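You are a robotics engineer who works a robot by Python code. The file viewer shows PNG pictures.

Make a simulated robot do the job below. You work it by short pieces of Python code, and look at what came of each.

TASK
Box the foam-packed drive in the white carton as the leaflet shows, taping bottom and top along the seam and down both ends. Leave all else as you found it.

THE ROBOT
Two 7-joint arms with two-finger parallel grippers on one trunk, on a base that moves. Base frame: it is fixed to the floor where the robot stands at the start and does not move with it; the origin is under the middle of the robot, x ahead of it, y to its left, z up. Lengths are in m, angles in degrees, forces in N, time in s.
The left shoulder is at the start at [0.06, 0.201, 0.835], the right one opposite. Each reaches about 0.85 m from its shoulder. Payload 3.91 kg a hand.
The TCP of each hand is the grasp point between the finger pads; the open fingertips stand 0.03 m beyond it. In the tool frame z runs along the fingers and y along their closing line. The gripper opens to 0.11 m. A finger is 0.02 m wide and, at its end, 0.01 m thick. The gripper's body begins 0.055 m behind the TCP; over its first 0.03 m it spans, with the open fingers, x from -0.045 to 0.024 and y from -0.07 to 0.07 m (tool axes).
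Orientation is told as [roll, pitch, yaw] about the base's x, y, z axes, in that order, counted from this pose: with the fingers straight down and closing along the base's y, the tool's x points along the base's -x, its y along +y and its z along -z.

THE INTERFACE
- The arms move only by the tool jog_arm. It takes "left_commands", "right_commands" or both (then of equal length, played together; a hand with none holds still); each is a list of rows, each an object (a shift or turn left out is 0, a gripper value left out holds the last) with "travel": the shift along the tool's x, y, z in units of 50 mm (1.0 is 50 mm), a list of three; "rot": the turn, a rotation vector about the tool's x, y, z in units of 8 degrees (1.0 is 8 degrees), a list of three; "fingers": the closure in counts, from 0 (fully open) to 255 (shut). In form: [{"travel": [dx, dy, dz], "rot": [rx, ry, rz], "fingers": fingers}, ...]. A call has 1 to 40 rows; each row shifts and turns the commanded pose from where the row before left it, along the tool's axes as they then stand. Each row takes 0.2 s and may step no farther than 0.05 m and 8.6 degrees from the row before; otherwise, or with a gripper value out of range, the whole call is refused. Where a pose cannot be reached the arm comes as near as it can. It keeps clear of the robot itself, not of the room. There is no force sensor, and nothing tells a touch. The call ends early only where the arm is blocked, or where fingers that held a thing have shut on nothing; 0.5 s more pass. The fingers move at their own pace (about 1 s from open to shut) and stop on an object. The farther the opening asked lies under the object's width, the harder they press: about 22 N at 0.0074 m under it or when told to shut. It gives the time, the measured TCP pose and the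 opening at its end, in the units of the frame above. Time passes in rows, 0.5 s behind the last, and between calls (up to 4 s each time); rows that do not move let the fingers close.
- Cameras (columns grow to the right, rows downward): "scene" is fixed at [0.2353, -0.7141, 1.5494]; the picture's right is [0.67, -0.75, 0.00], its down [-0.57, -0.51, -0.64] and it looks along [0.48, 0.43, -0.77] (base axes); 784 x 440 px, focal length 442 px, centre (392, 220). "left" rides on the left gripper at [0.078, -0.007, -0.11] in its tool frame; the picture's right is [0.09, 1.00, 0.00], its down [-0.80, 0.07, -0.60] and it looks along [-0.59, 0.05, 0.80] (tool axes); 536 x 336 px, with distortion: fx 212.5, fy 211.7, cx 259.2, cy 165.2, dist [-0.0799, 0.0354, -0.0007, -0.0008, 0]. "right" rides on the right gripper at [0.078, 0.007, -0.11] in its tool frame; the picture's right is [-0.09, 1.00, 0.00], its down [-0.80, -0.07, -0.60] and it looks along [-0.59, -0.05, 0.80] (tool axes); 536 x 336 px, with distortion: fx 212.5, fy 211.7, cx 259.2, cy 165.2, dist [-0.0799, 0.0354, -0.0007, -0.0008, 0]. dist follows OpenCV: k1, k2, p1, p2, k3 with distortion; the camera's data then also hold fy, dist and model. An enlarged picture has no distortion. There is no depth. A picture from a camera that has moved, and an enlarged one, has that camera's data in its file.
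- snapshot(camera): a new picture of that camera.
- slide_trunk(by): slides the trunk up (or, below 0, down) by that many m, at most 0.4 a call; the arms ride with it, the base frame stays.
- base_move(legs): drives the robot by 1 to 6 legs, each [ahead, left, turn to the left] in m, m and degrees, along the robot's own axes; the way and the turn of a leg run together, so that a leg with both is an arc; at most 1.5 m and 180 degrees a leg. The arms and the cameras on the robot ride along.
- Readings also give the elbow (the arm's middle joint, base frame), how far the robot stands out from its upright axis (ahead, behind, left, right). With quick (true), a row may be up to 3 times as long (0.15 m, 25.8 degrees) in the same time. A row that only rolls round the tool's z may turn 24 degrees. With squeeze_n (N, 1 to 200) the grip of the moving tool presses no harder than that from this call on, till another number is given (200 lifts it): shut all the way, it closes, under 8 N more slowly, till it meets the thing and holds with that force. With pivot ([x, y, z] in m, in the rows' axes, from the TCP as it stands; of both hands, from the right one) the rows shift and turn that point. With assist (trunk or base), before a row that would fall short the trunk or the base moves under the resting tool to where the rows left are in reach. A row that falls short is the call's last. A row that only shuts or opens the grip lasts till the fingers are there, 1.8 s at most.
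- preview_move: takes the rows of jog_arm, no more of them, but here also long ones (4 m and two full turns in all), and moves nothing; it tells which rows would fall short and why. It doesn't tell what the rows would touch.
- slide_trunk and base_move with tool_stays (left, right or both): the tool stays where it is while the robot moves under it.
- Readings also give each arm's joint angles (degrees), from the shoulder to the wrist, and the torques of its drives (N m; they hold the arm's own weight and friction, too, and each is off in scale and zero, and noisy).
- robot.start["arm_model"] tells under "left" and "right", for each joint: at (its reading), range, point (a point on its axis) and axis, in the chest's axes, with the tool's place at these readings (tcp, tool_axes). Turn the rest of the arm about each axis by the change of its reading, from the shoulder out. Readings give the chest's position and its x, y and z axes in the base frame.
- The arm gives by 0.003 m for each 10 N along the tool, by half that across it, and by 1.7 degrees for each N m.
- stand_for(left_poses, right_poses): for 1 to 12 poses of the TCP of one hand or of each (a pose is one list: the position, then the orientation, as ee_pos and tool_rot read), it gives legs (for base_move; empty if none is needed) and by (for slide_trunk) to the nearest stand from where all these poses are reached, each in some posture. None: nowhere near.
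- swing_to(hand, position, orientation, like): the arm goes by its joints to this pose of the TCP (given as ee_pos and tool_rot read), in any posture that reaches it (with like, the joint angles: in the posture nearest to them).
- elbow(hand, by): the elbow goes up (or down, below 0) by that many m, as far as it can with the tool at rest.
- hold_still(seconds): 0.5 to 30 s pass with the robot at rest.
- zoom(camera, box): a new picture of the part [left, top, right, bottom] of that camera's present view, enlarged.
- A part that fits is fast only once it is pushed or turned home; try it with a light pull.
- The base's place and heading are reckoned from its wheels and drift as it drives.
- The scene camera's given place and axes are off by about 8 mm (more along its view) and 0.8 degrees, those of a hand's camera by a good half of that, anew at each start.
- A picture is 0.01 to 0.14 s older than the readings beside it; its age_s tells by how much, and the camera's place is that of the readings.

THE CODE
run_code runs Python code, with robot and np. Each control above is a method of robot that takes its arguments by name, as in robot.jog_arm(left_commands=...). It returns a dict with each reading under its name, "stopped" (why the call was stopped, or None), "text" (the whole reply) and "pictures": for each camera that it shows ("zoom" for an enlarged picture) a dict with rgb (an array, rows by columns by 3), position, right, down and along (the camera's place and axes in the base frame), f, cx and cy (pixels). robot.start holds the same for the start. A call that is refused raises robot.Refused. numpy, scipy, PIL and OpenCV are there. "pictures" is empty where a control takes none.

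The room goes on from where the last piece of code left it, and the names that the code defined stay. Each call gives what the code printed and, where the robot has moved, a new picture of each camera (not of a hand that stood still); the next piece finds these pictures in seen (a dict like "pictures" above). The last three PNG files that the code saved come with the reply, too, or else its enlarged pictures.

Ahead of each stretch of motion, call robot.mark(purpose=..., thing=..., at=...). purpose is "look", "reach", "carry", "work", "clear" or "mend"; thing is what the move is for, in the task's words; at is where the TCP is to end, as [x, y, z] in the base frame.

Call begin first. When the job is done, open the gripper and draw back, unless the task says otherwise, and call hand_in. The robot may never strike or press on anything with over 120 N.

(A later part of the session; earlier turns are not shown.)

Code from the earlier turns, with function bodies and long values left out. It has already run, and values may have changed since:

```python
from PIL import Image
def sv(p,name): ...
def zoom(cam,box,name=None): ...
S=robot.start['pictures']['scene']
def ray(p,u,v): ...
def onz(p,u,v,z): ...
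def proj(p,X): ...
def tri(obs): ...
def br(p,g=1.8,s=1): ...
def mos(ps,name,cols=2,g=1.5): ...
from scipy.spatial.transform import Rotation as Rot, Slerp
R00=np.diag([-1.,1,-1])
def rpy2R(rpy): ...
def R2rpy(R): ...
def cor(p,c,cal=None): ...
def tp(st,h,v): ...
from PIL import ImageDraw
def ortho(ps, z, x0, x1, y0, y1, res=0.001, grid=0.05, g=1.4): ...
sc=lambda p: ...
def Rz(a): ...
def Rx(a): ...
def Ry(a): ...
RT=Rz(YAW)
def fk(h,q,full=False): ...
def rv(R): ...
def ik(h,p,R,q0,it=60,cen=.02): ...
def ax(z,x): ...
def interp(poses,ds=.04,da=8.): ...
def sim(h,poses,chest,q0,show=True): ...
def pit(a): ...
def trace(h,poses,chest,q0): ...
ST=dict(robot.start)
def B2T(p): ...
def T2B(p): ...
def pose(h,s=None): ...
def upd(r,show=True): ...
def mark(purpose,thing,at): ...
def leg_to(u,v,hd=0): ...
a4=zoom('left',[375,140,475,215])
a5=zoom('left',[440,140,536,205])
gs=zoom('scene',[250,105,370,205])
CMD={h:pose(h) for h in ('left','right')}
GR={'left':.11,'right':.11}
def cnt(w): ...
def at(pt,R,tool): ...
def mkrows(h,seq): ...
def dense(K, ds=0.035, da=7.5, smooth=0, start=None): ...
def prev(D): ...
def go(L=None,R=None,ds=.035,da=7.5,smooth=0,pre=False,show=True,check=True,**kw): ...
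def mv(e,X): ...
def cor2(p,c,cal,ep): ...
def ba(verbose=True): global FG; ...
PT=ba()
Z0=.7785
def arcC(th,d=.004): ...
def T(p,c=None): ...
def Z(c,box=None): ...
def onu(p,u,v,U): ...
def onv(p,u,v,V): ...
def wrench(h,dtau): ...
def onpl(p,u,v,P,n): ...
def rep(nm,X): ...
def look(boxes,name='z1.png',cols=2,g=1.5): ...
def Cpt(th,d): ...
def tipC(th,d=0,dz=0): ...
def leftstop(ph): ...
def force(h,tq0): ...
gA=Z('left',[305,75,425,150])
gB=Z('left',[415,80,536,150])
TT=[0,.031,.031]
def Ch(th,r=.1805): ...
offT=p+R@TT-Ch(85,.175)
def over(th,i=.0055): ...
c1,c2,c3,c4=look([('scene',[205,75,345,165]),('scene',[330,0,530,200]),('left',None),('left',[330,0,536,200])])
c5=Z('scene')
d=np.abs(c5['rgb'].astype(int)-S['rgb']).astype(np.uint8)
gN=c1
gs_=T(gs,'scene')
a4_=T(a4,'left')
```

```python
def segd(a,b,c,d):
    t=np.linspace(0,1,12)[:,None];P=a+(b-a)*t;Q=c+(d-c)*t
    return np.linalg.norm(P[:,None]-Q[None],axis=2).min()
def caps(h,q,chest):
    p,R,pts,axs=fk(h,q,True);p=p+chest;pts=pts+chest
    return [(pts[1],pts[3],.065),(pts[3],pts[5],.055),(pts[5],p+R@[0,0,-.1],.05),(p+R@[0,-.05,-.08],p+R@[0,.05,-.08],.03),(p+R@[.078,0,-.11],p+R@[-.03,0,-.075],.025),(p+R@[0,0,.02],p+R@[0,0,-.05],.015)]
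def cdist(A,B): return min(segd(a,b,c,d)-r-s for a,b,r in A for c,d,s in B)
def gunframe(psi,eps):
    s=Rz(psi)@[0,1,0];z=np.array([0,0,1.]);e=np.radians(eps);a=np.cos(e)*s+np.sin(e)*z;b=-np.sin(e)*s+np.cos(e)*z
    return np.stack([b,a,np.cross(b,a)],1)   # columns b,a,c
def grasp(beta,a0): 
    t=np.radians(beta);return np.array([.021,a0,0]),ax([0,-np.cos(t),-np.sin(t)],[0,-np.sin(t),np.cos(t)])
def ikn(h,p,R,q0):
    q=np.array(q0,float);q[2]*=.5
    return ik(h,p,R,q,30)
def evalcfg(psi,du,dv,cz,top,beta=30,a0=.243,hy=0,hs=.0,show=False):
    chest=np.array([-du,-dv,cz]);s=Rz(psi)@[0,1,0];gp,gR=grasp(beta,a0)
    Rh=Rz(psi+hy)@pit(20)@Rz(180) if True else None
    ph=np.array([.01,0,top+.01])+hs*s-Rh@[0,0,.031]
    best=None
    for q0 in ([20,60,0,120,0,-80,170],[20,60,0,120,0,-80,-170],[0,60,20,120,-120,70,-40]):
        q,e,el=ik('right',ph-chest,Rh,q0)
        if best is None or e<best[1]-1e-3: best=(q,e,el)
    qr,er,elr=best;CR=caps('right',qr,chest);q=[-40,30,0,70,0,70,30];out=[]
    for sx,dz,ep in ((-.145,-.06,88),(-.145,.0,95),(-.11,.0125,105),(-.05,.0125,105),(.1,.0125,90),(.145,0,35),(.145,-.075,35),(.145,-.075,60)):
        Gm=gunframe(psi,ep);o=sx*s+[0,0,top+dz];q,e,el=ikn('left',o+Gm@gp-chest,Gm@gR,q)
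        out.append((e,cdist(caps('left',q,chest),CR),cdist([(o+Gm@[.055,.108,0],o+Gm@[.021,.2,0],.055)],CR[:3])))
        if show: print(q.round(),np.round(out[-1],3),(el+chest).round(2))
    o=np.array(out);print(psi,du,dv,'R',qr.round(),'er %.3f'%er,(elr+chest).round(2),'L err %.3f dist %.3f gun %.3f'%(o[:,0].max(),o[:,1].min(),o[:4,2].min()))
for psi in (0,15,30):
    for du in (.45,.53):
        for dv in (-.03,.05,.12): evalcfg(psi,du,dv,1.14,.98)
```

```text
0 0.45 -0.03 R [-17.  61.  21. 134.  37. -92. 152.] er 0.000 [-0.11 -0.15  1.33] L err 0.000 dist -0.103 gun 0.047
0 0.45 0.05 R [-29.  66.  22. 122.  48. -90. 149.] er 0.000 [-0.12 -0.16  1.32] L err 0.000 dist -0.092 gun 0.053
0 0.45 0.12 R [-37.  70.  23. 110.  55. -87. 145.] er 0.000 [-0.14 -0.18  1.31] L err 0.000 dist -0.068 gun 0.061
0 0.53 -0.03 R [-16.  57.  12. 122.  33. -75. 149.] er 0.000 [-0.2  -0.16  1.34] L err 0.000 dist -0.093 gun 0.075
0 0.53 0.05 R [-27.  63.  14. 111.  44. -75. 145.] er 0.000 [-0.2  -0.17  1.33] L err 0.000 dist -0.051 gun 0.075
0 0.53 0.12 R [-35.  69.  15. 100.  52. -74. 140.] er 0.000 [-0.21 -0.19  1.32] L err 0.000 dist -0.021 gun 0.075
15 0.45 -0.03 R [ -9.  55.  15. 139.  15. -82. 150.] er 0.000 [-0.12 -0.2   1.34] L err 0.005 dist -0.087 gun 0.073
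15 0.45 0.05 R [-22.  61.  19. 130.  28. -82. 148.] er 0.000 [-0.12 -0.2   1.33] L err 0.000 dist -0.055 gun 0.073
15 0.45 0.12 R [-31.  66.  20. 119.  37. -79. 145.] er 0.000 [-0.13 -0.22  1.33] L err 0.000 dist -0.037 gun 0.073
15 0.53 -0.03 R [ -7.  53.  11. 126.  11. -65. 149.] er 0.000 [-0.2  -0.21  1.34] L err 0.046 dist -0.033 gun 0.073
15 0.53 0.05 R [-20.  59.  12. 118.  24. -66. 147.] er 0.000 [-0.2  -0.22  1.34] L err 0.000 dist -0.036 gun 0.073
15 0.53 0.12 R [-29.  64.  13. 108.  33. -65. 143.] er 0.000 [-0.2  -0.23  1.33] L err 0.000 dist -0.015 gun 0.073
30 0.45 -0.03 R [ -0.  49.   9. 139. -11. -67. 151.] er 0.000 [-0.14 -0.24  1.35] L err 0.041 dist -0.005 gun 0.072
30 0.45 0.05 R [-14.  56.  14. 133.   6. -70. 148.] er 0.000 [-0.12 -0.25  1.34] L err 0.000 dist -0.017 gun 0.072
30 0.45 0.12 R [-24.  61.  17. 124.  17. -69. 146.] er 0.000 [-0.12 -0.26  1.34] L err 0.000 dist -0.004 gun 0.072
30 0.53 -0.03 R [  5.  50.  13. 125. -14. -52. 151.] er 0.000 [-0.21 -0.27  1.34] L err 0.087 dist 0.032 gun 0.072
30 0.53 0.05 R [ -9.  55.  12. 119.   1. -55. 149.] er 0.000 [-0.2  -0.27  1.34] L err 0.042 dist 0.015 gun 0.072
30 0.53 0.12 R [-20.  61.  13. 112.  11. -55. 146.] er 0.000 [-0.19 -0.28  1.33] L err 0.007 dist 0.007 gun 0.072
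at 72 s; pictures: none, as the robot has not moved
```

```python
def evalcfg(psi,du,dv,cz,top,beta=30,a0=.243,hy=155,tilt=45,hs=.04,show=False,camup=False):
    chest=np.array([-du,-dv,cz]);s=Rz(psi)@[0,1,0];gp,gR=grasp(beta,a0)
    Rh=Rz(psi+hy)@pit(tilt)@Rz(180 if camup else 0)
    ph=np.array([0,0,top+.008])+hs*s-Rh@[0,0,.031]
    qr,er,elr=ik('right',ph-chest,Rh,[25,60,15,50,15,80,-100 if camup else 80])
    CR=caps('right',qr,chest);q=[-40,30,0,70,0,70,0];out=[]
    for sx,dz,ep in ((-.145,-.06,85),(-.145,.0,90),(-.11,.0125,98),(-.05,.0125,100),(.1,.0125,90),(.145,0,42),(.145,-.075,42),(.145,-.075,60)):
        Gm=gunframe(psi,ep);o=sx*s+[0,0,top+dz];q,e,el=ikn('left',o+Gm@gp-chest,Gm@gR,q)
        out.append((e,cdist(caps('left',q,chest),CR),cdist([(o+Gm@[.055,.108,0],o+Gm@[.021,.2,0],.055)],CR)))
        if show: print(q.round(),np.round(out[-1],3),(el+chest).round(2))
    o=np.array(out);print(psi,du,dv,'R',qr.round(),'er %.3f'%er,(elr+chest).round(2),'L err %.3f/%.3f dist %.3f gun %.3f'%(o[:4,0].max(),o[4:,0].max(),o[:,1].min(),o[:4,2].min()))
for psi in (-30,-45,-60):
    for du in (.33,.4,.48):
        for dv in (-.1,0,.1): evalcfg(psi,du,dv,1.14,.98)
```

```text
-30 0.33 -0.1 R [-51.  87. -90. 107.  76. 115. 172.] er 0.047 [-0.06  0.14  1.25] L err 0.000/0.000 dist -0.046 gun 0.018
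-30 0.33 0 R [-63.  90. -86. 105.  88. 115. 172.] er 0.128 [-0.12  0.08  1.25] L err 0.000/0.000 dist -0.062 gun -0.018
-30 0.33 0.1 R [-71.  75. -66.  98.  83.  95. 172.] er 0.239 [-0.17 -0.04  1.33] L err 0.000/0.000 dist -0.097 gun -0.040
-30 0.4 -0.1 R [-43.  87. -89.  92.  80. 115. 172.] er 0.096 [-0.1   0.11  1.24] L err 0.000/0.000 dist -0.027 gun 0.000
-30 0.4 0 R [-54.  89. -85.  90.  89. 115. 172.] er 0.165 [-0.14  0.05  1.24] L err 0.000/0.000 dist -0.044 gun -0.036
-30 0.4 0.1 R [-62.  77. -65.  83.  81.  96. 172.] er 0.274 [-0.19 -0.05  1.31] L err 0.000/0.000 dist -0.085 gun -0.047
-30 0.48 -0.1 R [-34.  86. -87.  71.  84. 115. 172.] er 0.160 [-0.14  0.07  1.23] L err 0.000/0.000 dist -0.011 gun -0.030
-30 0.48 0 R [-43.  86. -80.  70.  89. 111. 172.] er 0.219 [-0.17  0.01  1.24] L err 0.000/0.000 dist -0.055 gun -0.064
-30 0.48 0.1 R [-53.  92. -85.  62. 102. 112. 172.] er 0.312 [-0.22 -0.04  1.22] L err 0.000/0.010 dist -0.062 gun -0.081
-45 0.33 -0.1 R [-49.  86. -92. 114.  82. 115. 172.] er 0.081 [-0.05  0.13  1.25] L err 0.000/0.000 dist -0.052 gun 0.003
-45 0.33 0 R [-63.  86. -84. 114.  93. 110. 172.] er 0.165 [-0.12  0.07  1.27] L err 0.000/0.000 dist -0.084 gun -0.036
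-45 0.33 0.1 R [-78.  78. -76. 108.  98.  95. 172.] er 0.276 [-0.2  -0.02  1.32] L err 0.000/0.000 dist -0.097 gun -0.048
-45 0.4 -0.1 R [-43.  86. -90.  99.  87. 115. 172.] er 0.132 [-0.1   0.11  1.24] L err 0.000/0.000 dist -0.049 gun -0.019
-45 0.4 0 R [-57.  88. -87.  98.  96. 112. 172.] er 0.211 [-0.16  0.06  1.25] L err 0.000/0.000 dist -0.069 gun -0.051
-45 0.4 0.1 R [-70.  85. -82.  93. 101. 103. 172.] er 0.312 [-0.23 -0.01  1.27] L err 0.000/0.029 dist -0.086 gun -0.065
-45 0.48 -0.1 R [-35.  84. -86.  80.  90. 113. 172.] er 0.194 [-0.15  0.07  1.24] L err 0.000/0.029 dist -0.041 gun -0.051
-45 0.48 0 R [-47.  73. -68.  79.  80.  95. 172.] er 0.283 [-0.2  -0.01  1.31] L err 0.000/0.046 dist -0.091 gun -0.048
-45 0.48 0.1 R [-58.  86. -81.  75. 101. 101. 172.] er 0.349 [-0.24 -0.04  1.26] L err 0.000/0.075 dist -0.091 gun -0.072
-60 0.33 -0.1 R [-49.  86. -93. 121.  89. 115. 172.] er 0.115 [-0.05  0.13  1.25] L err 0.000/0.000 dist -0.058 gun -0.042
-60 0.33 0 R [-67.  73. -80. 122.  95.  93. 172.] er 0.214 [-0.15  0.05  1.34] L err 0.000/0.000 dist -0.104 gun -0.036
-60 0.33 0.1 R [ 23.  72.  67. 114. 108. -38. 165.] er 0.000 [ 0.02 -0.45  1.2 ] L err 0.000/0.044 dist 0.095 gun 0.016
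-60 0.4 -0.1 R [-44.  77. -85. 107.  88. 105. 172.] er 0.169 [-0.1   0.09  1.29] L err 0.000/0.035 dist -0.070 gun -0.037
-60 0.4 0 R [-63.  77. -83. 108.  96.  97. 172.] er 0.269 [-0.19  0.05  1.31] L err 0.000/0.043 dist -0.088 gun -0.046
-60 0.4 0.1 R [-72.  61. -67. 106.  96.  68. 172.] er 0.341 [-0.25 -0.09  1.39] L err 0.000/0.076 dist -0.044 gun 0.003
-60 0.48 -0.1 R [-39.  69. -73.  89.  81.  95. 172.] er 0.256 [-0.18  0.04  1.32] L err 0.000/0.106 dist -0.092 gun -0.044
-60 0.48 0 R [-55.  82. -85.  90. 101. 101. 172.] er 0.322 [-0.23  0.04  1.28] L err 0.000/0.113 dist -0.092 gun -0.064
-60 0.48 0.1 R [-64.  75. -74.  88. 100.  82. 172.] er 0.379 [-0.28 -0.05  1.32] L err 0.000/0.128 dist -0.080 gun -0.031
at 72 s; pictures: none, as the robot has not moved
```

```python
def evalcfg(psi,du,dv,cz,top,beta=30,a0=.243,hy=155,tilt=45,hs=.04,show=False):
    chest=np.array([-du,-dv,cz]);s=Rz(psi)@[0,1,0];gp,gR=grasp(beta,a0)
    Rh=Rz(psi+hy)@pit(tilt)@Rz(180)
    ph=np.array([0,0,top+.008])+hs*s-Rh@[0,0,.031]
    qr,er,elr=ik('right',ph-chest,Rh,[20,55,20,65,15,70,-90])
    CR=caps('right',qr,chest);q=[-40,30,0,70,0,70,0];out=[]
    for sx,dz,ep in ((-.145,-.06,85),(-.145,.0,90),(-.11,.0125,98),(-.05,.0125,100),(.1,.0125,90),(.145,0,42),(.145,-.075,42),(.145,-.075,60)):
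        Gm=gunframe(psi,ep);o=sx*s+[0,0,top+dz];q,e,el=ikn('left',o+Gm@gp-chest,Gm@gR,q)
        out.append((e,cdist(caps('left',q,chest),CR),cdist([(o+Gm@[.055,.108,0],o+Gm@[.021,.2,0],.055)],CR)))
        if show: print(q.round(),np.round(out[-1],3),(el+chest).round(2))
    o=np.array(out);print(psi,du,dv,'R',qr.round(),'er %.3f'%er,(elr+chest).round(2),'L err %.3f/%.3f dist %.3f gun %.3f'%(o[:4,0].max(),o[4:,0].max(),o[:,1].min(),o[:4,2].min()))
for psi in (-20,-30,-45):
    for du in (.36,.42,.48):
        for dv in (-.1,0,.1): evalcfg(psi,du,dv,1.14,.98)
evalcfg(-35,.42,0,1.14,.98,show=True);evalcfg(-35,.42,0,1.08,.887,show=True)
```

```text
-20 0.36 -0.1 R [-14.  44. -15.  96.  25.  74.  37.] er 0.000 [-0.07 -0.13  1.39] L err 0.000/0.000 dist -0.104 gun -0.004
-20 0.36 0 R [-23.  50. -11.  93.  31.  69.  45.] er 0.000 [-0.06 -0.18  1.38] L err 0.000/0.000 dist -0.079 gun -0.000
-20 0.36 0.1 R [-32.  58.  -9.  83.  36.  67.  54.] er 0.000 [-0.06 -0.22  1.36] L err 0.000/0.000 dist -0.048 gun 0.002
-20 0.42 -0.1 R [-12.  52. -15.  81.  25.  81.  39.] er 0.000 [-0.1  -0.12  1.36] L err 0.000/0.000 dist -0.100 gun -0.023
-20 0.42 0 R [-21.  57. -12.  77.  30.  78.  47.] er 0.000 [-0.1  -0.17  1.35] L err 0.000/0.000 dist -0.090 gun -0.021
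-20 0.42 0.1 R [-28.  65. -10.  68.  34.  76.  57.] er 0.000 [-0.09 -0.21  1.33] L err 0.000/0.000 dist -0.065 gun -0.022
-20 0.48 -0.1 R [ -9.  60. -14.  63.  24.  90.  43.] er 0.000 [-0.13 -0.11  1.32] L err 0.000/0.000 dist -0.094 gun -0.048
-20 0.48 0 R [-17.  65. -12.  59.  29.  87.  51.] er 0.000 [-0.13 -0.16  1.31] L err 0.000/0.000 dist -0.088 gun -0.047
-20 0.48 0.1 R [-25.  74.  -9.  47.  32.  86.  61.] er 0.000 [-0.13 -0.21  1.28] L err 0.000/0.000 dist -0.073 gun -0.059
-30 0.36 -0.1 R [-11.  42. -15. 100.  29.  69.  40.] er 0.000 [-0.08 -0.15  1.39] L err 0.000/0.000 dist -0.107 gun 0.005
-30 0.36 0 R [-21.  47. -11.  98.  35.  63.  48.] er 0.000 [-0.07 -0.19  1.39] L err 0.000/0.000 dist -0.070 gun 0.012
-30 0.36 0.1 R [-31.  55.  -9.  90.  40.  60.  56.] er 0.000 [-0.06 -0.24  1.37] L err 0.000/0.000 dist -0.012 gun 0.016
-30 0.42 -0.1 R [-10.  49. -15.  86.  29.  76.  43.] er 0.000 [-0.11 -0.14  1.37] L err 0.000/0.000 dist -0.100 gun -0.014
-30 0.42 0 R [-19.  54. -12.  83.  34.  71.  51.] er 0.000 [-0.1  -0.18  1.36] L err 0.000/0.000 dist -0.063 gun -0.006
-30 0.42 0.1 R [-28.  61. -10.  75.  38.  68.  59.] er 0.000 [-0.1  -0.23  1.34] L err 0.000/0.000 dist -0.027 gun -0.001
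-30 0.48 -0.1 R [ -8.  57. -14.  69.  28.  84.  47.] er 0.000 [-0.14 -0.13  1.33] L err 0.000/0.000 dist -0.111 gun -0.036
-30 0.48 0 R [-17.  61. -12.  66.  32.  79.  55.] er 0.000 [-0.14 -0.18  1.32] L err 0.000/0.000 dist -0.073 gun -0.028
-30 0.48 0.1 R [-24.  69. -10.  57.  35.  77.  64.] er 0.000 [-0.13 -0.22  1.3 ] L err 0.000/0.010 dist -0.046 gun -0.030
-45 0.36 -0.1 R [ -8.  37. -14. 107.  35.  60.  44.] er 0.000 [-0.1  -0.17  1.4 ] L err 0.000/0.000 dist -0.084 gun 0.003
-45 0.36 0 R [-19.  42. -11. 106.  42.  52.  51.] er 0.000 [-0.09 -0.22  1.4 ] L err 0.000/0.000 dist -0.015 gun 0.016
-45 0.36 0.1 R [-29.  50.  -8.  99.  47.  47.  59.] er 0.000 [-0.08 -0.26  1.39] L err 0.000/0.000 dist 0.051 gun 0.016
-45 0.42 -0.1 R [ -8.  44. -15.  93.  35.  66.  47.] er 0.000 [-0.13 -0.15  1.38] L err 0.000/0.000 dist -0.069 gun 0.006
-45 0.42 0 R [-18.  49. -12.  92.  40.  59.  55.] er 0.000 [-0.12 -0.2   1.38] L err 0.000/0.000 dist -0.019 gun 0.016
-45 0.42 0.1 R [-27.  55. -10.  85.  44.  55.  63.] er 0.000 [-0.11 -0.25  1.36] L err 0.000/0.039 dist 0.037 gun 0.016
-45 0.48 -0.1 R [ -6.  51. -15.  77.  34.  73.  52.] er 0.000 [-0.16 -0.14  1.35] L err 0.000/0.029 dist -0.067 gun -0.013
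-45 0.48 0 R [-16.  56. -13.  76.  38.  67.  59.] er 0.000 [-0.15 -0.19  1.35] L err 0.000/0.046 dist -0.026 gun 0.001
-45 0.48 0.1 R [-24.  62. -12.  69.  41.  63.  67.] er 0.000 [-0.15 -0.24  1.33] L err 0.000/0.075 dist 0.021 gun 0.011
[-63.  23.  -9. 109. -22.  36.  35.] [0.    0.004 0.048] [-0.3   0.2   1.47]
[-68.  23.  -6.  99. -25.  51.  37.] [ 0.    -0.048  0.015] [-0.31  0.2   1.47]
[-70.  25.  -6.  96. -32.  57.  40.] [ 0.    -0.055  0.007] [-0.31  0.18  1.47]
[-65.  21.  -6. 100. -34.  56.  35.] [ 0.    -0.01   0.003] [-0.31  0.21  1.47]
[-36.  12. -10.  97. -13.  51.  -6.] [ 0.     0.06  -0.025] [-0.31  0.28  1.46]
[ 13.  47.  -8.  49.  39.  94. -42.] [0.    0.227 0.082] [-0.12  0.33  1.34]
[ 17.  51.  -6.  54.  37.  87. -49.] [0.    0.215 0.084] [-0.11  0.35  1.32]
[  4.  33.  -8.  77.  28.  67. -50.] [0.    0.165 0.049] [-0.18  0.31  1.4 ]
-35 0.42 0 R [-19.  52. -12.  86.  36.  67.  52.] er 0.000 [-0.11 -0.19  1.37] L err 0.000/0.000 dist -0.055 gun 0.003
[-64.  26. -11. 112. -23.  30.  36.] [0.    0.009 0.048] [-0.3   0.18  1.41]
[-69.  25.  -9. 103. -26.  45.  39.] [ 0.    -0.045  0.025] [-0.31  0.18  1.41]
[-71.  26.  -8. 101. -33.  51.  42.] [ 0.    -0.05   0.018] [-0.31  0.17  1.41]
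[-65.  22.  -8. 104. -36.  50.  38.] [ 0.    -0.008  0.009] [-0.31  0.2   1.41]
[-34.  13. -10. 102. -13.  45.  -6.] [ 0.     0.06  -0.025] [-0.3   0.28  1.4 ]
[ 16.  48.  -5.  52.  37.  90. -44.] [0.    0.227 0.082] [-0.12  0.34  1.27]
[ 19.  53.  -3.  55.  36.  84. -51.] [0.    0.215 0.084] [-0.1   0.35  1.24]
[  7.  35.  -6.  79.  28.  63. -53.] [0.    0.165 0.049] [-0.17  0.32  1.33]
-35 0.42 0 R [-18.  56. -12.  86.  37.  64.  49.] er 0.000 [-0.09 -0.19  1.29] L err 0.000/0.000 dist -0.050 gun 0.009
at 72 s; pictures: none, as the robot has not moved
```

```python
TH=37;G=12
RPL=Rx(90-TH)@pit(G);print(RPL)
kl=([.52,.115,.885],RPL,.04)
kr=([.56,-.52,1.08],Rx(25)@Rz(-45)@R00,.05)
go(L=[kl,([.6,.125,.868],RPL)],R=[kr,None],pre=True)
mark('reach','white carton',kl[0])
r=go(L=[kl],R=[kr])
c1,c2,c3=look([('scene',[225,115,385,235]),('left',None),('scene',[280,130,500,290])])
```

```text
[[-0.2079  0.      0.9781]
 [ 0.7812  0.6018  0.166 ]
 [-0.5887  0.7986 -0.1251]]
12 rows / 1 : every row is in reach
left [0.5201 0.1161 0.8854] z [ 0.978  0.167 -0.126] x [-0.21   0.779 -0.591] w 0.0406 q [  16.   70.  -15.  132.  -11. -110.  -63.] tq [-4.23, -12.28, 0.56, 0.82, -0.12, -1.2, -0.25]
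right [ 0.5585 -0.5201  1.0803] z [-0.     0.42  -0.907] x [-0.71   0.639  0.296] w 0.0499 q [ 14.  25. -11.  80.   9.  78.  18.] tq [-4.43, -12.3, 1.56, -5.7, 0.46, 0.3, -0.03]
t 74.9 chest [ 0.0871 -0.1696  1.1056]
left err mm [0.1 1.1 0.4] deg [-0.15  0.04  0.09]
right err mm [-1.5 -0.1  0.3] deg [-0.16 -0.11  0.25]
at 75 s; pictures: scene, right, left, z1.png
```

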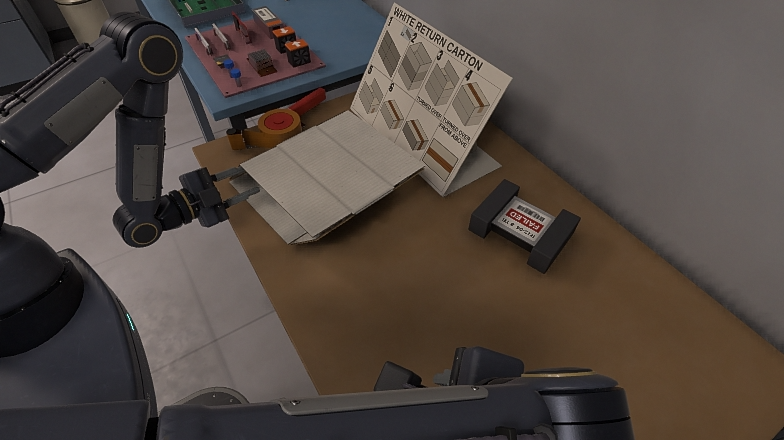

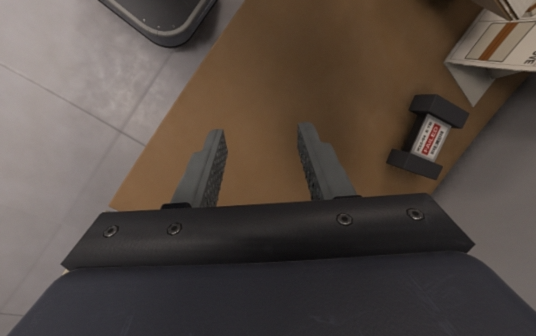

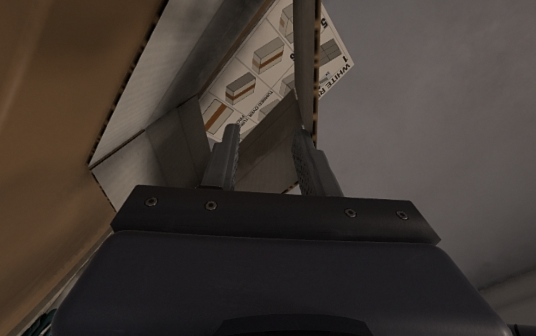

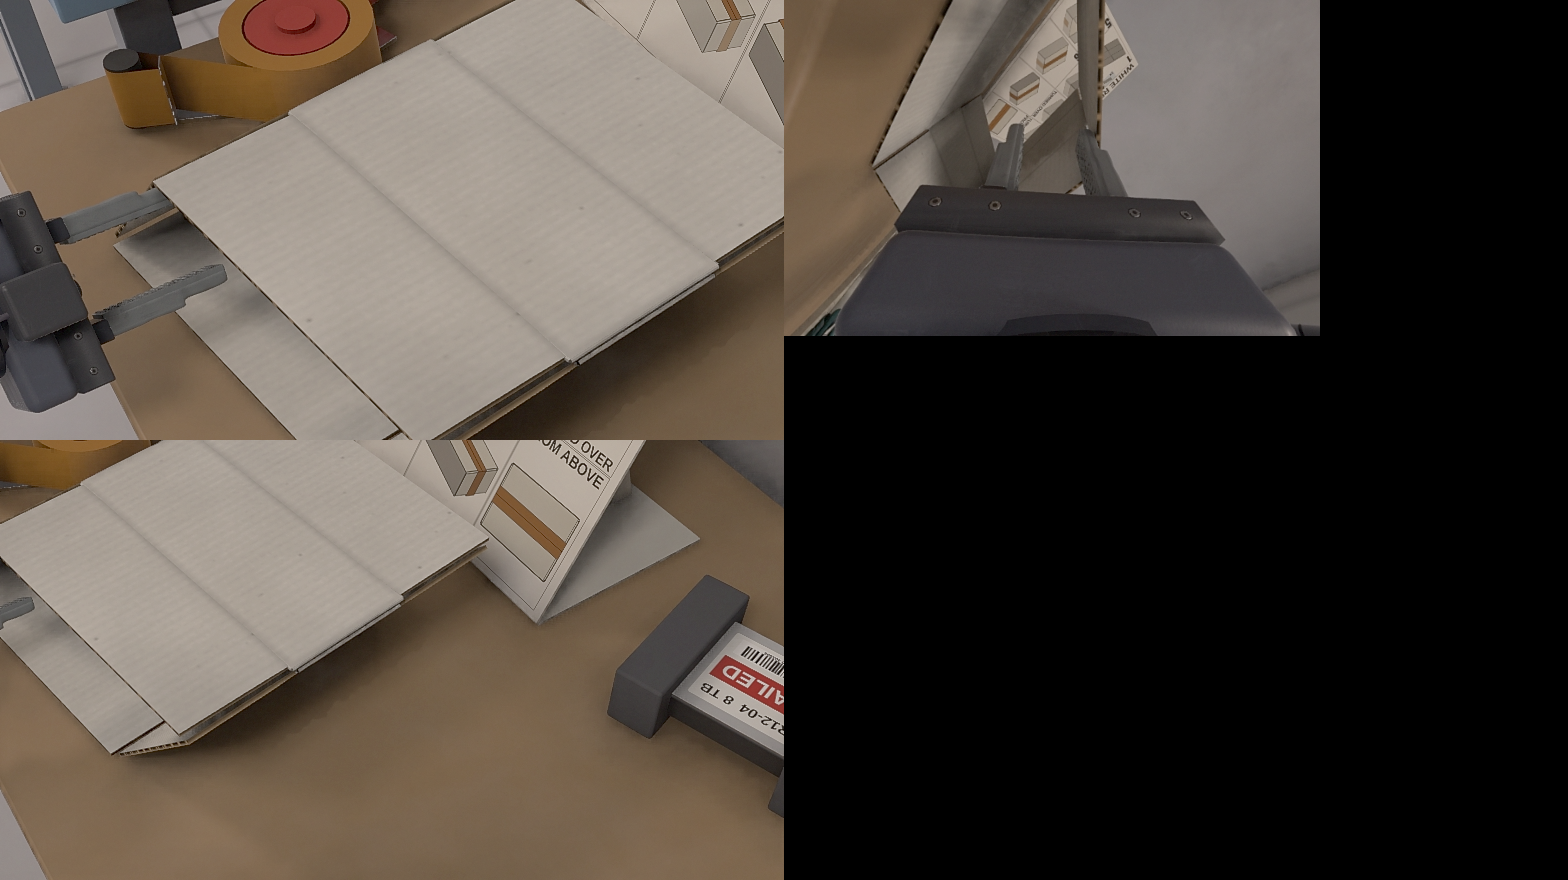

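```python
A_=onz(c1,114,246,.7815);D_=onz(c3,112,313,.7815);e_=(D_-A_)/np.linalg.norm(D_-A_);n_=np.cross([0,0,1],e_);print(A_,D_,n_,np.linalg.norm(D_-A_))
B_=onpl(c1,152,183,A_,n_);C_=onpl(c3,179,294,A_,n_);print(B_,C_)
E1=onpl(c2,318,0,A_+.004*n_,n_);E2=onpl(c2,314,145,A_+.004*n_,n_);print(E1,E2,np.degrees(np.arctan2(E2[2]-E1[2],(E2-E1)@e_)),np.linalg.norm(E2-A_))
print(onz(c3,488,101,C_[2]))
```

```text
[0.5105 0.2422 0.7815] [ 0.5573 -0.0049  0.7815] [ 0.9826  0.1859 -0.    ] 0.25143537680958983
[0.5318 0.1298 0.9156] [ 0.579  -0.1197  0.9161]
[0.5228 0.1986 0.8433] [0.5334 0.1429 0.9055] 47.69694426526884 0.16048998610218929
[ 0.8551 -0.0727  0.9161]
at 75 s; pictures: none, as the robot has not moved
```

```python
TH=48.5;G=18;CY=10.7
RPL=Rz(CY)@Rx(90-TH)@pit(G)
dE=(E2-E1)/np.linalg.norm(E2-E1);EP_=E2-.035*dE;print(EP_)
p,R=CMD['left']
K=[(p-.03*n_,Rz(5)@Rx(48)@pit(G)),(EP_-.043*RPL[:,2],RPL),(EP_+.007*RPL[:,2],RPL)]
mark('reach','white carton',K[-1][0])
r=go(L=K,ds=[.02,.02,.015])
c1,c2=look([('scene',[195,115,355,235]),('left',None)])
```

```text
[0.529  0.1661 0.8796]
Traceback (most recent call last):
  File "code52", line 7, in <module>
    r=go(L=K,ds=[.02,.02,.015])
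  File "code14", line 37, in go
    if 'every row is in reach' not in t: raise RuntimeError('%d rows/%d: '%(n,k)+t)
                                         ^^^^^^^^^^^^^^^^^^^^^^^^^^^^^^^^^^^^^^^^^^
RuntimeError: 9 rows/1: left hand would fall short: row 2 (row 2: the arm would meet the robot's body; short by 0.014 m and 5.0 degrees; another posture of the arm reaches the last pose; with assist the robot looks for a place from which the rows are in reach)
at 75 s; pictures: scene
```

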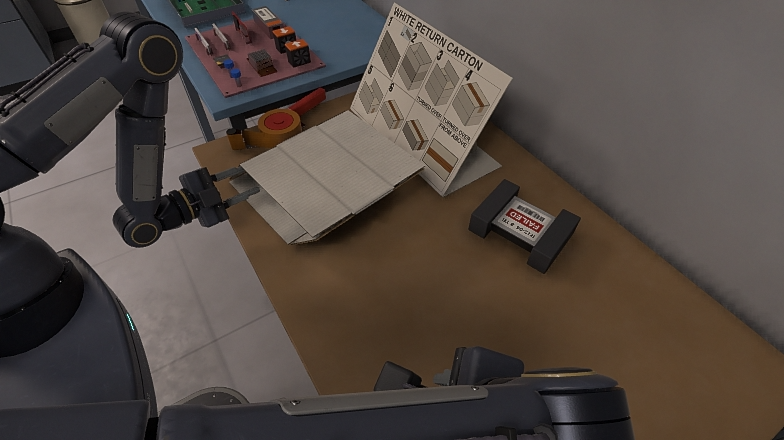

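```python
for g,y1,y2 in ((12,-5,0),(18,-8,-3),(18,-8,3)):
    Rf=Rz(CY)@Rx(90-TH)@pit(g)
    K=[(p-.022*n_+[0,.004,0],Rz(y1)@Rx(48)@pit(g)),(EP_-.04*Rf[:,2],Rz(y2)@Rx(90-TH)@pit(g)),(EP_+.007*Rf[:,2],Rf)]
    go(L=K,ds=[.02,.02,.015],pre=True)
```

```text
8 rows / 1 : every row is in reach
8 rows / 1 : every row is in reach
8 rows / 1 : every row is in reach
at 75 s; pictures: scene
```

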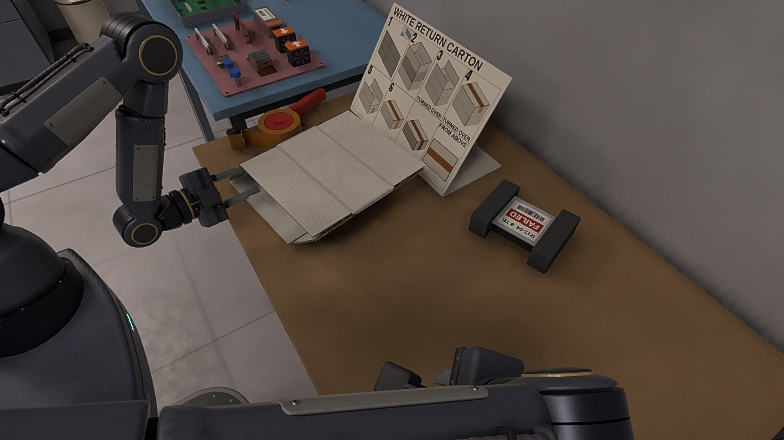

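```python
G=14;RPL=Rz(CY)@Rx(90-TH)@pit(G)
K=[(p-.028*n_+[0,.003,0],Rz(-8)@Rx(48)@pit(G)),(EP_-.041*RPL[:,2],Rz(2)@Rx(90-TH)@pit(G)),(EP_+.007*RPL[:,2],RPL)]
mark('reach','white carton',K[-1][0])
r=go(L=K,ds=[.02,.02,.015])
c1,c2=look([('scene',[195,115,355,235]),('left',None)])
```

```text
left [0.5363 0.1694 0.876 ] z [ 0.924  0.34  -0.177] x [-0.355  0.585 -0.729] w 0.0406 q [  25.   64.   -8.  128.   -6. -100.  -55.] tq [-4.08, -13.23, 0.81, 0.76, -0.27, -1.09, -0.2]
right [ 0.5587 -0.5193  1.0797] z [-0.     0.42  -0.907] x [-0.71   0.639  0.296] w 0.0499 q [ 14.  25. -11.  79.   9.  78.  18.] tq [-4.37, -12.68, 1.65, -5.46, 0.49, 0.29, 0.01]
t 77.0 chest [ 0.0874 -0.1693  1.1047]
left err mm [ 0.8  1.  -2.4] deg [-0.06 -0.27  0.14]
at 77 s; pictures: scene, left, z1.png
```

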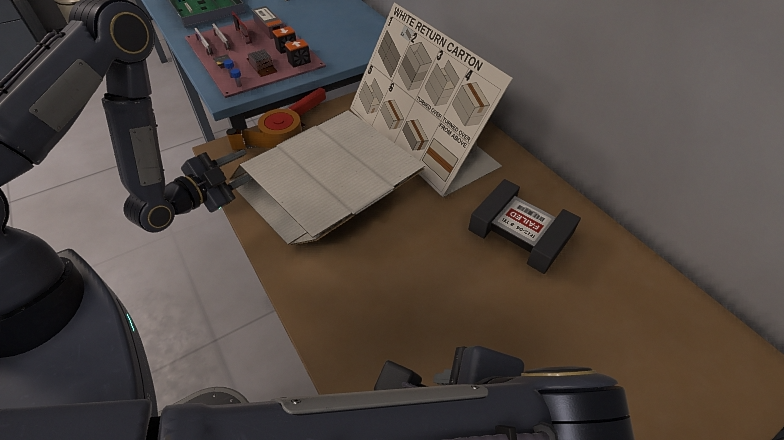

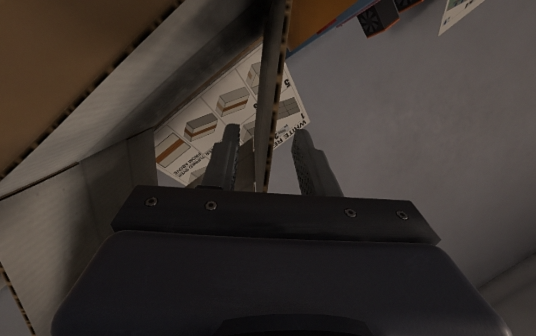

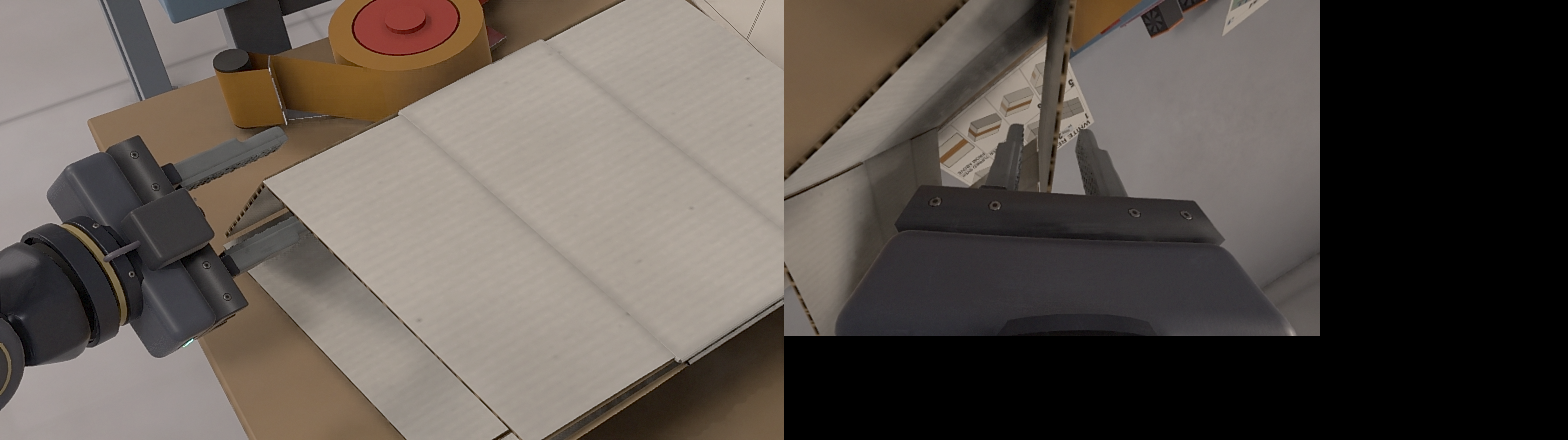

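```python
def grip(h,w,**kw):
    r=robot.jog_arm(**{h+'_commands':[{'fingers':cnt(w)}]},**kw);GR[h]=w;upd(r,False);print(h,'width',ST[h+'_gripper_width']);return r
grip('left',0)
def Rs(y,pt): return Rz(y)@Ry(pt)@Rx(90-TH)@pit(G)
# carton corners in the tool frame
p,R=CMD['left'];cs=np.array([A_,B_,C_,D_]);cs=np.vstack([cs,cs+.284*n_]);cT=(cs-p)@R
K=[]
for f,u,v,cl in ((.1,.535,.16,.005),(.3,.54,.13,.015),(.55,.555,.08,.02),(.8,.58,.02,.02),(1,.603,-.022,.02)):
    Rk=Rs(CY+(-3.5-CY)*f,90*f);w=cT@Rk.T;z=Z0+cl-w[:,2].min();K.append(([u,v,z],Rk));print(np.round([u,v,z],3),(w+[u,v,z]).max(0),(w+[u,v,z]).min(0))
mark('carry','white carton',[.783,-.132,1.052])
r=go(L=K,ds=.03,da=7,smooth=1)
```

```text
left width 0.0029
[0.535 0.16  0.922] [0.8542 0.2772 0.9608] [ 0.4971 -0.1282  0.7835]
[0.54  0.13  1.004] [0.8316 0.2291 1.0423] [ 0.4781 -0.1586  0.7935]
[0.555 0.08  1.069] [0.7756 0.1623 1.1018] [ 0.4705 -0.2098  0.7985]
[0.58  0.02  1.088] [0.6994 0.0982 1.1102] [ 0.4826 -0.2725  0.7985]
[ 0.603 -0.022  1.072] [0.6379 0.061  1.0826] [ 0.4957 -0.315   0.7985]
left [ 0.6043 -0.0208  1.0725] z [-0.17   0.168 -0.971] x [-0.686  0.687  0.239] w 0.003 q [-42.  50. -50.  73.   7.  82. -44.] tq [-4.82, -13.52, -2.43, -7.5, -0.02, 0.31, -0.26]
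right [ 0.5584 -0.5205  1.0792] z [-0.001  0.421 -0.907] x [-0.71   0.638  0.297] w 0.0499 q [ 14.  25. -11.  80.   9.  78.  18.] tq [-4.35, -12.22, 1.48, -5.74, 0.5, 0.25, -0.01]
t 83.4 chest [ 0.0877 -0.1706  1.1056]
left err mm [1.3 1.2 0.7] deg [-0.21 -0.07 -0.03]
at 83 s; pictures: scene, left
```

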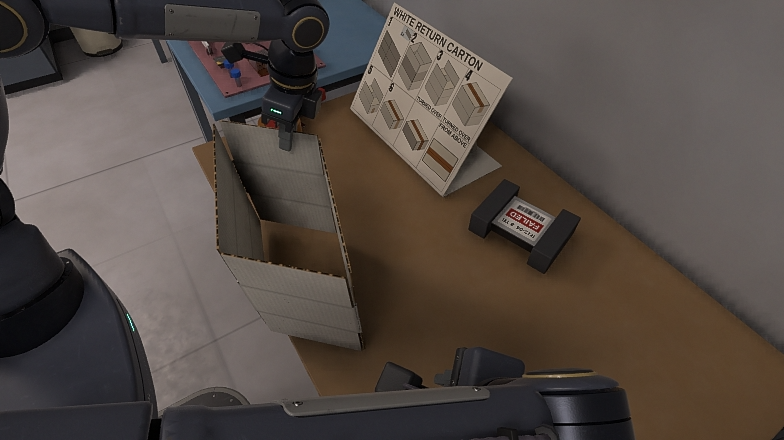

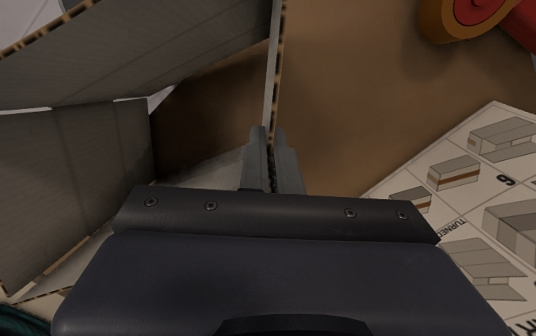

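```python
c1,c2=look([('scene',[195,105,385,235]),('scene',[205,230,385,360])])
```

```text
at 83 s; pictures: z1.png
```

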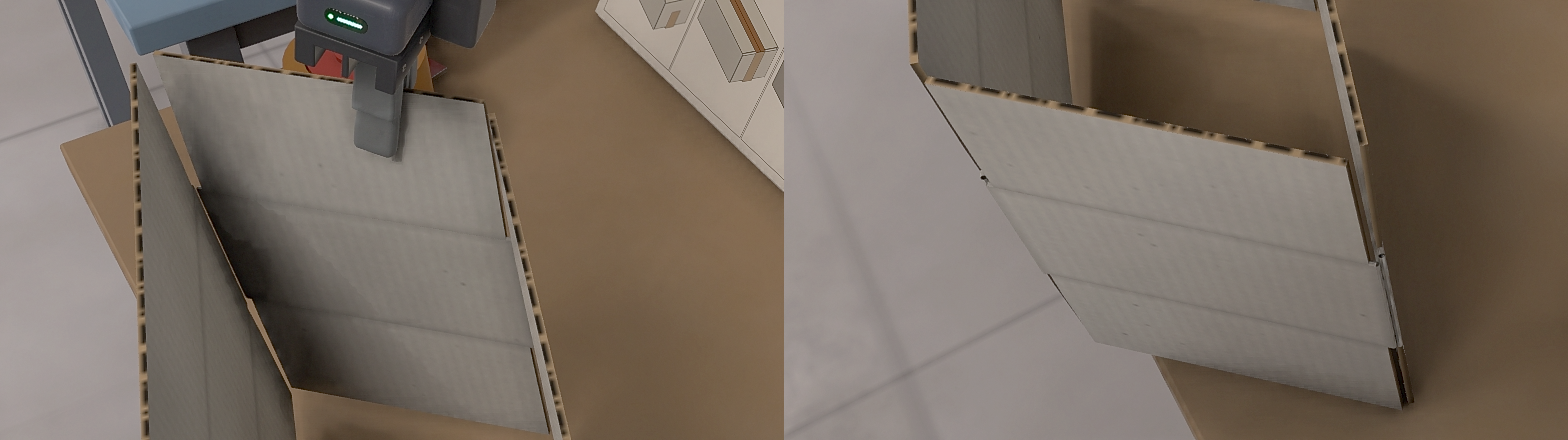

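```python
a=onz(c1,159,54,1.0785);b=onz(c1,484,101,1.0785);print(a,b,np.linalg.norm(a-b))
for z in (1.05,1.06,1.07):
    d=onz(c2,142,77,z);c=onz(c2,564,160,z);d2=onz(c2,311,343,z-.275);c3=onz(c2,617,409,z-.275)
    print(z,d,c,np.linalg.norm(c-d),np.linalg.norm(a-d),'|',d2,c3,np.linalg.norm(c3-d2),np.degrees(np.arccos((d-a)@(b-a)/np.linalg.norm(d-a)/np.linalg.norm(b-a))))
```

```text
[0.5171 0.0577 1.0785] [ 0.6388 -0.0581  1.0785] 0.16800002112902251
1.05 [ 0.4309 -0.1846  1.05  ] [ 0.5567 -0.3076  1.05  ] 0.17599209320365963 0.2587734264333335 | [ 0.4498 -0.1729  0.775 ] [ 0.5745 -0.2942  0.775 ] 0.17394400114052666 66.14371457076176
1.06 [ 0.431  -0.1932  1.06  ] [ 0.5543 -0.3137  1.06  ] 0.17239454622739978 0.2659292135118567 | [ 0.4496 -0.1786  0.785 ] [ 0.5727 -0.2982  0.785 ] 0.17166784383935937 65.40582817241994
1.07 [ 0.4311 -0.2018  1.07  ] [ 0.5518 -0.3198  1.07  ] 0.16879699925113983 0.2735345212226667 | [ 0.4495 -0.1842  0.795 ] [ 0.5709 -0.3023  0.795 ] 0.1693916865381921 64.7470729188953
at 83 s; pictures: none, as the robot has not moved
```

```python
def Rax(a,deg): a=np.array(a,float);return Rot.from_rotvec(a/np.linalg.norm(a)*np.radians(deg)).as_matrix()
p,R=CMD['left'];RST=R
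mark('carry','white carton',[.783,-.132,1.052])
r=go(L=[(p+[.01,.01,.025],Rax([1,-1,0],-13)@R)],show=False);c1=Z('scene')
upd(robot.base_move(legs=[leg_to(.26,-.28)]));print(ST['robot x, y, heading'],ST['stands out'])
def sync():
    for h in CMD: CMD[h]=pose(h)
sync();mos([c1],'z1.png',1)
```

```text
left err mm [-1.3  2.   1.6] deg [ 0.09 -0.16  0.02]
left [ 0.7843 -0.1189  1.0984] z [-0.324  0.011 -0.946] x [-0.656  0.717  0.233] w 0.003 q [-32.  51. -45.  60.  12.  98. -49.] tq [-6.09, -14.38, -1.79, -7.3, 0.16, 0.48, -0.23]
right [ 0.7376 -0.6305  1.0791] z [-0.004  0.424 -0.905] x [-0.716  0.63   0.299] w 0.0499 q [ 14.  25. -11.  80.   9.  78.  18.] tq [-4.48, -12.39, 1.57, -5.37, 0.45, 0.21, 0.02]
t 86.6 chest [ 0.2629 -0.2871  1.1061]
[0.1704, -0.3489, -15.7] [0.642, 0.287, 0.296, 0.497]
at 87 s; pictures: scene, right, left, z1.png
```

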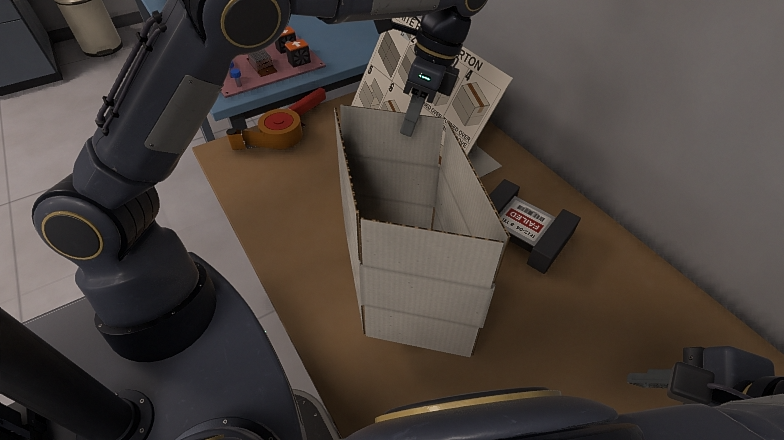

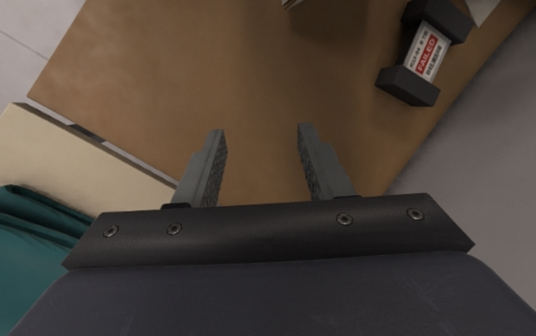

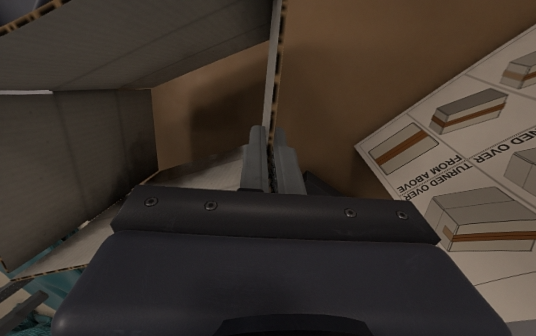

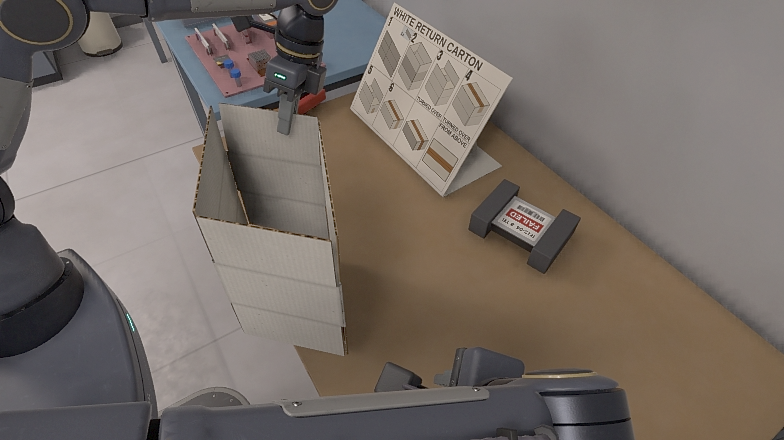

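```python
def overlay(p,pts,lines=(),g=1.5):
    im=br(p,g);d=ImageDraw.Draw(im)
    for X in pts:
        u,v=proj(p,X);d.ellipse([u-2,v-2,u+2,v+2],outline=(255,0,0))
    for a,b in lines: d.line([tuple(x) for x in proj(p,np.linspace(a,b,8))],fill=(0,255,0))
    return im
def tips(h):
    p,R=pose(h);w=ST[h+'_gripper_width']/2+.001
    return [p+R@[x,y,.0315] for x in (-.0095,.0095) for y in (-w,w)]
c1=Z('scene',[375,95,445,140]);c2=Z('scene',[610,355,700,405]);c3=Z('left',[330,120,420,176]);c4=Z('right',[365,40,465,110])
LEAF=RT.T@PT['leaf'];DRV=[RT.T@PT[k] for k in ('d1','d2','d3','d4')]
mos([overlay(c1,tips('left')),overlay(c2,tips('right')),overlay(c3,[LEAF]),overlay(c4,DRV)],'z1.png')
def tapeposes(c,psi,top,beta=30,a0=.243):
    s=Rz(psi)@[0,1,0];gp,gR=grasp(beta,a0);K=[]
    for sx,dz,ep in ((0,.1,80),(-.16,.05,85),(-.145,-.06,85),(-.145,.0,90),(-.11,.0125,98),(-.05,.0125,100),(.1,.0125,90),(.145,0,42),(.145,-.075,42),(.145,-.075,60)):
        Gm=gunframe(psi,ep);o=np.array([c[0],c[1],top+dz])+sx*s;K.append((o+Gm@gp,Gm@gR))
    return K
def prevK(L=None,R=None):
    r=robot.preview_move(**{h+'_commands':mkrows(h,k)[0] for h,k in (('left',L),('right',R)) if k});return r['text']
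for c,psi in (((.665,-.2),-45),((.665,-.16),-45),((.665,-.16),-55)):
    KL=tapeposes(c,psi,.975);s=Rz(psi)@[0,1,0]
    Rh=Rz(psi+150)@pit(45)@Rz(180);kh=at(np.array([c[0],c[1],.983])+.04*s,Rh,[0,0,.031])
    print(c,psi,prevK(KL,[kh]*len(KL)))
```

```text
(0.665, -0.2) -45 left hand would fall short: row 8, 9 (row 8: joint 6 at its end (1 is at the shoulder); short by 0.025 m and 5.0 degrees; another posture of the arm reaches the last pose; with assist the robot looks for a place from which the rows are in reach)
(0.665, -0.16) -45 left hand would fall short: row 8, 9 (row 8: joint 6 at its end (1 is at the shoulder); short by 0.039 m and 8.0 degrees; another posture of the arm reaches the last pose; with assist the robot looks for a place from which the rows are in reach)
(0.665, -0.16) -55 left hand would fall short: row 8, 9, 10 (row 8: joint 6 at its end (1 is at the shoulder); short by 0.075 m and 15.0 degrees; another posture of the arm reaches the last pose; with assist the robot looks for a place from which the rows are in reach)
at 87 s; pictures: scene, z1.png
```

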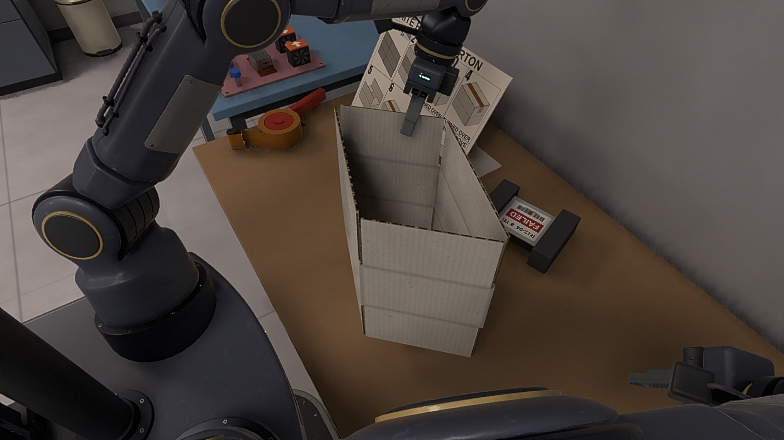

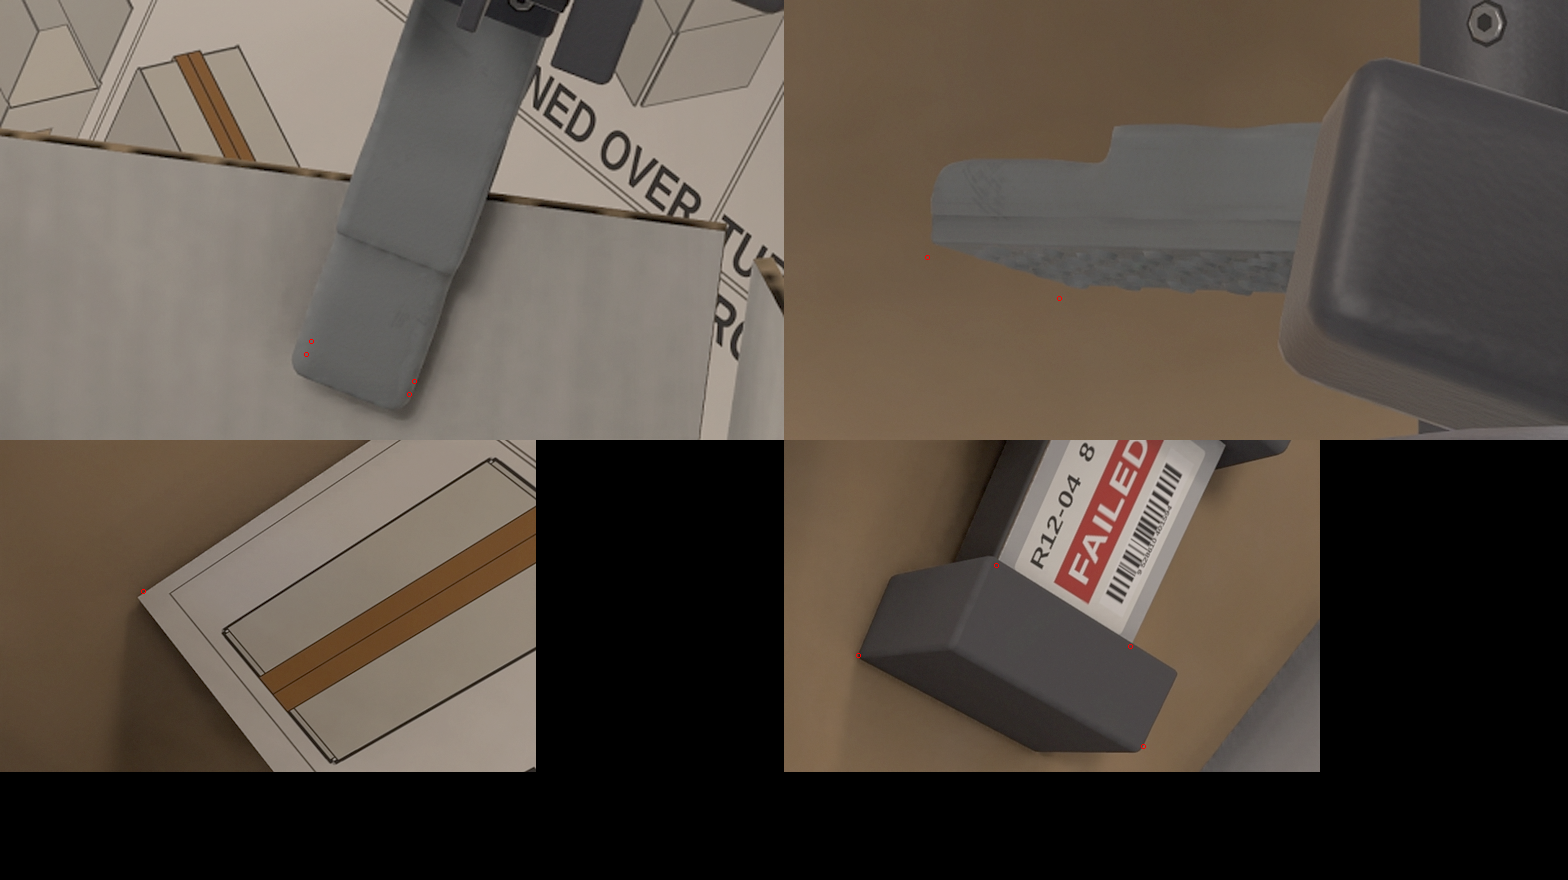

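```python
for c,psi in (((.665,-.2),-40),((.665,-.2),-35),((.665,-.2),-30),((.665,-.23),-42),((.65,-.2),-38),((.665,-.17),-35)):
  for top in (.975,.885):
    KL=tapeposes(c,psi,top);s=Rz(psi)@[0,1,0]
    Rh=Rz(psi+150)@pit(45)@Rz(180);kh=at(np.array([c[0],c[1],top+.008])+.04*s,Rh,[0,0,.031])
    print(c,psi,top,prevK(KL,[kh]*len(KL))[:230])
```

```text
(0.665, -0.2) -40 0.975 every row is in reach
(0.665, -0.2) -40 0.885 every row is in reach
(0.665, -0.2) -35 0.975 every row is in reach
(0.665, -0.2) -35 0.885 every row is in reach
(0.665, -0.2) -30 0.975 every row is in reach
(0.665, -0.2) -30 0.885 every row is in reach
(0.665, -0.23) -42 0.975 every row is in reach
(0.665, -0.23) -42 0.885 every row is in reach
(0.65, -0.2) -38 0.975 every row is in reach
(0.65, -0.2) -38 0.885 every row is in reach
(0.665, -0.17) -35 0.975 every row is in reach
(0.665, -0.17) -35 0.885 every row is in reach
at 87 s; pictures: scene
```

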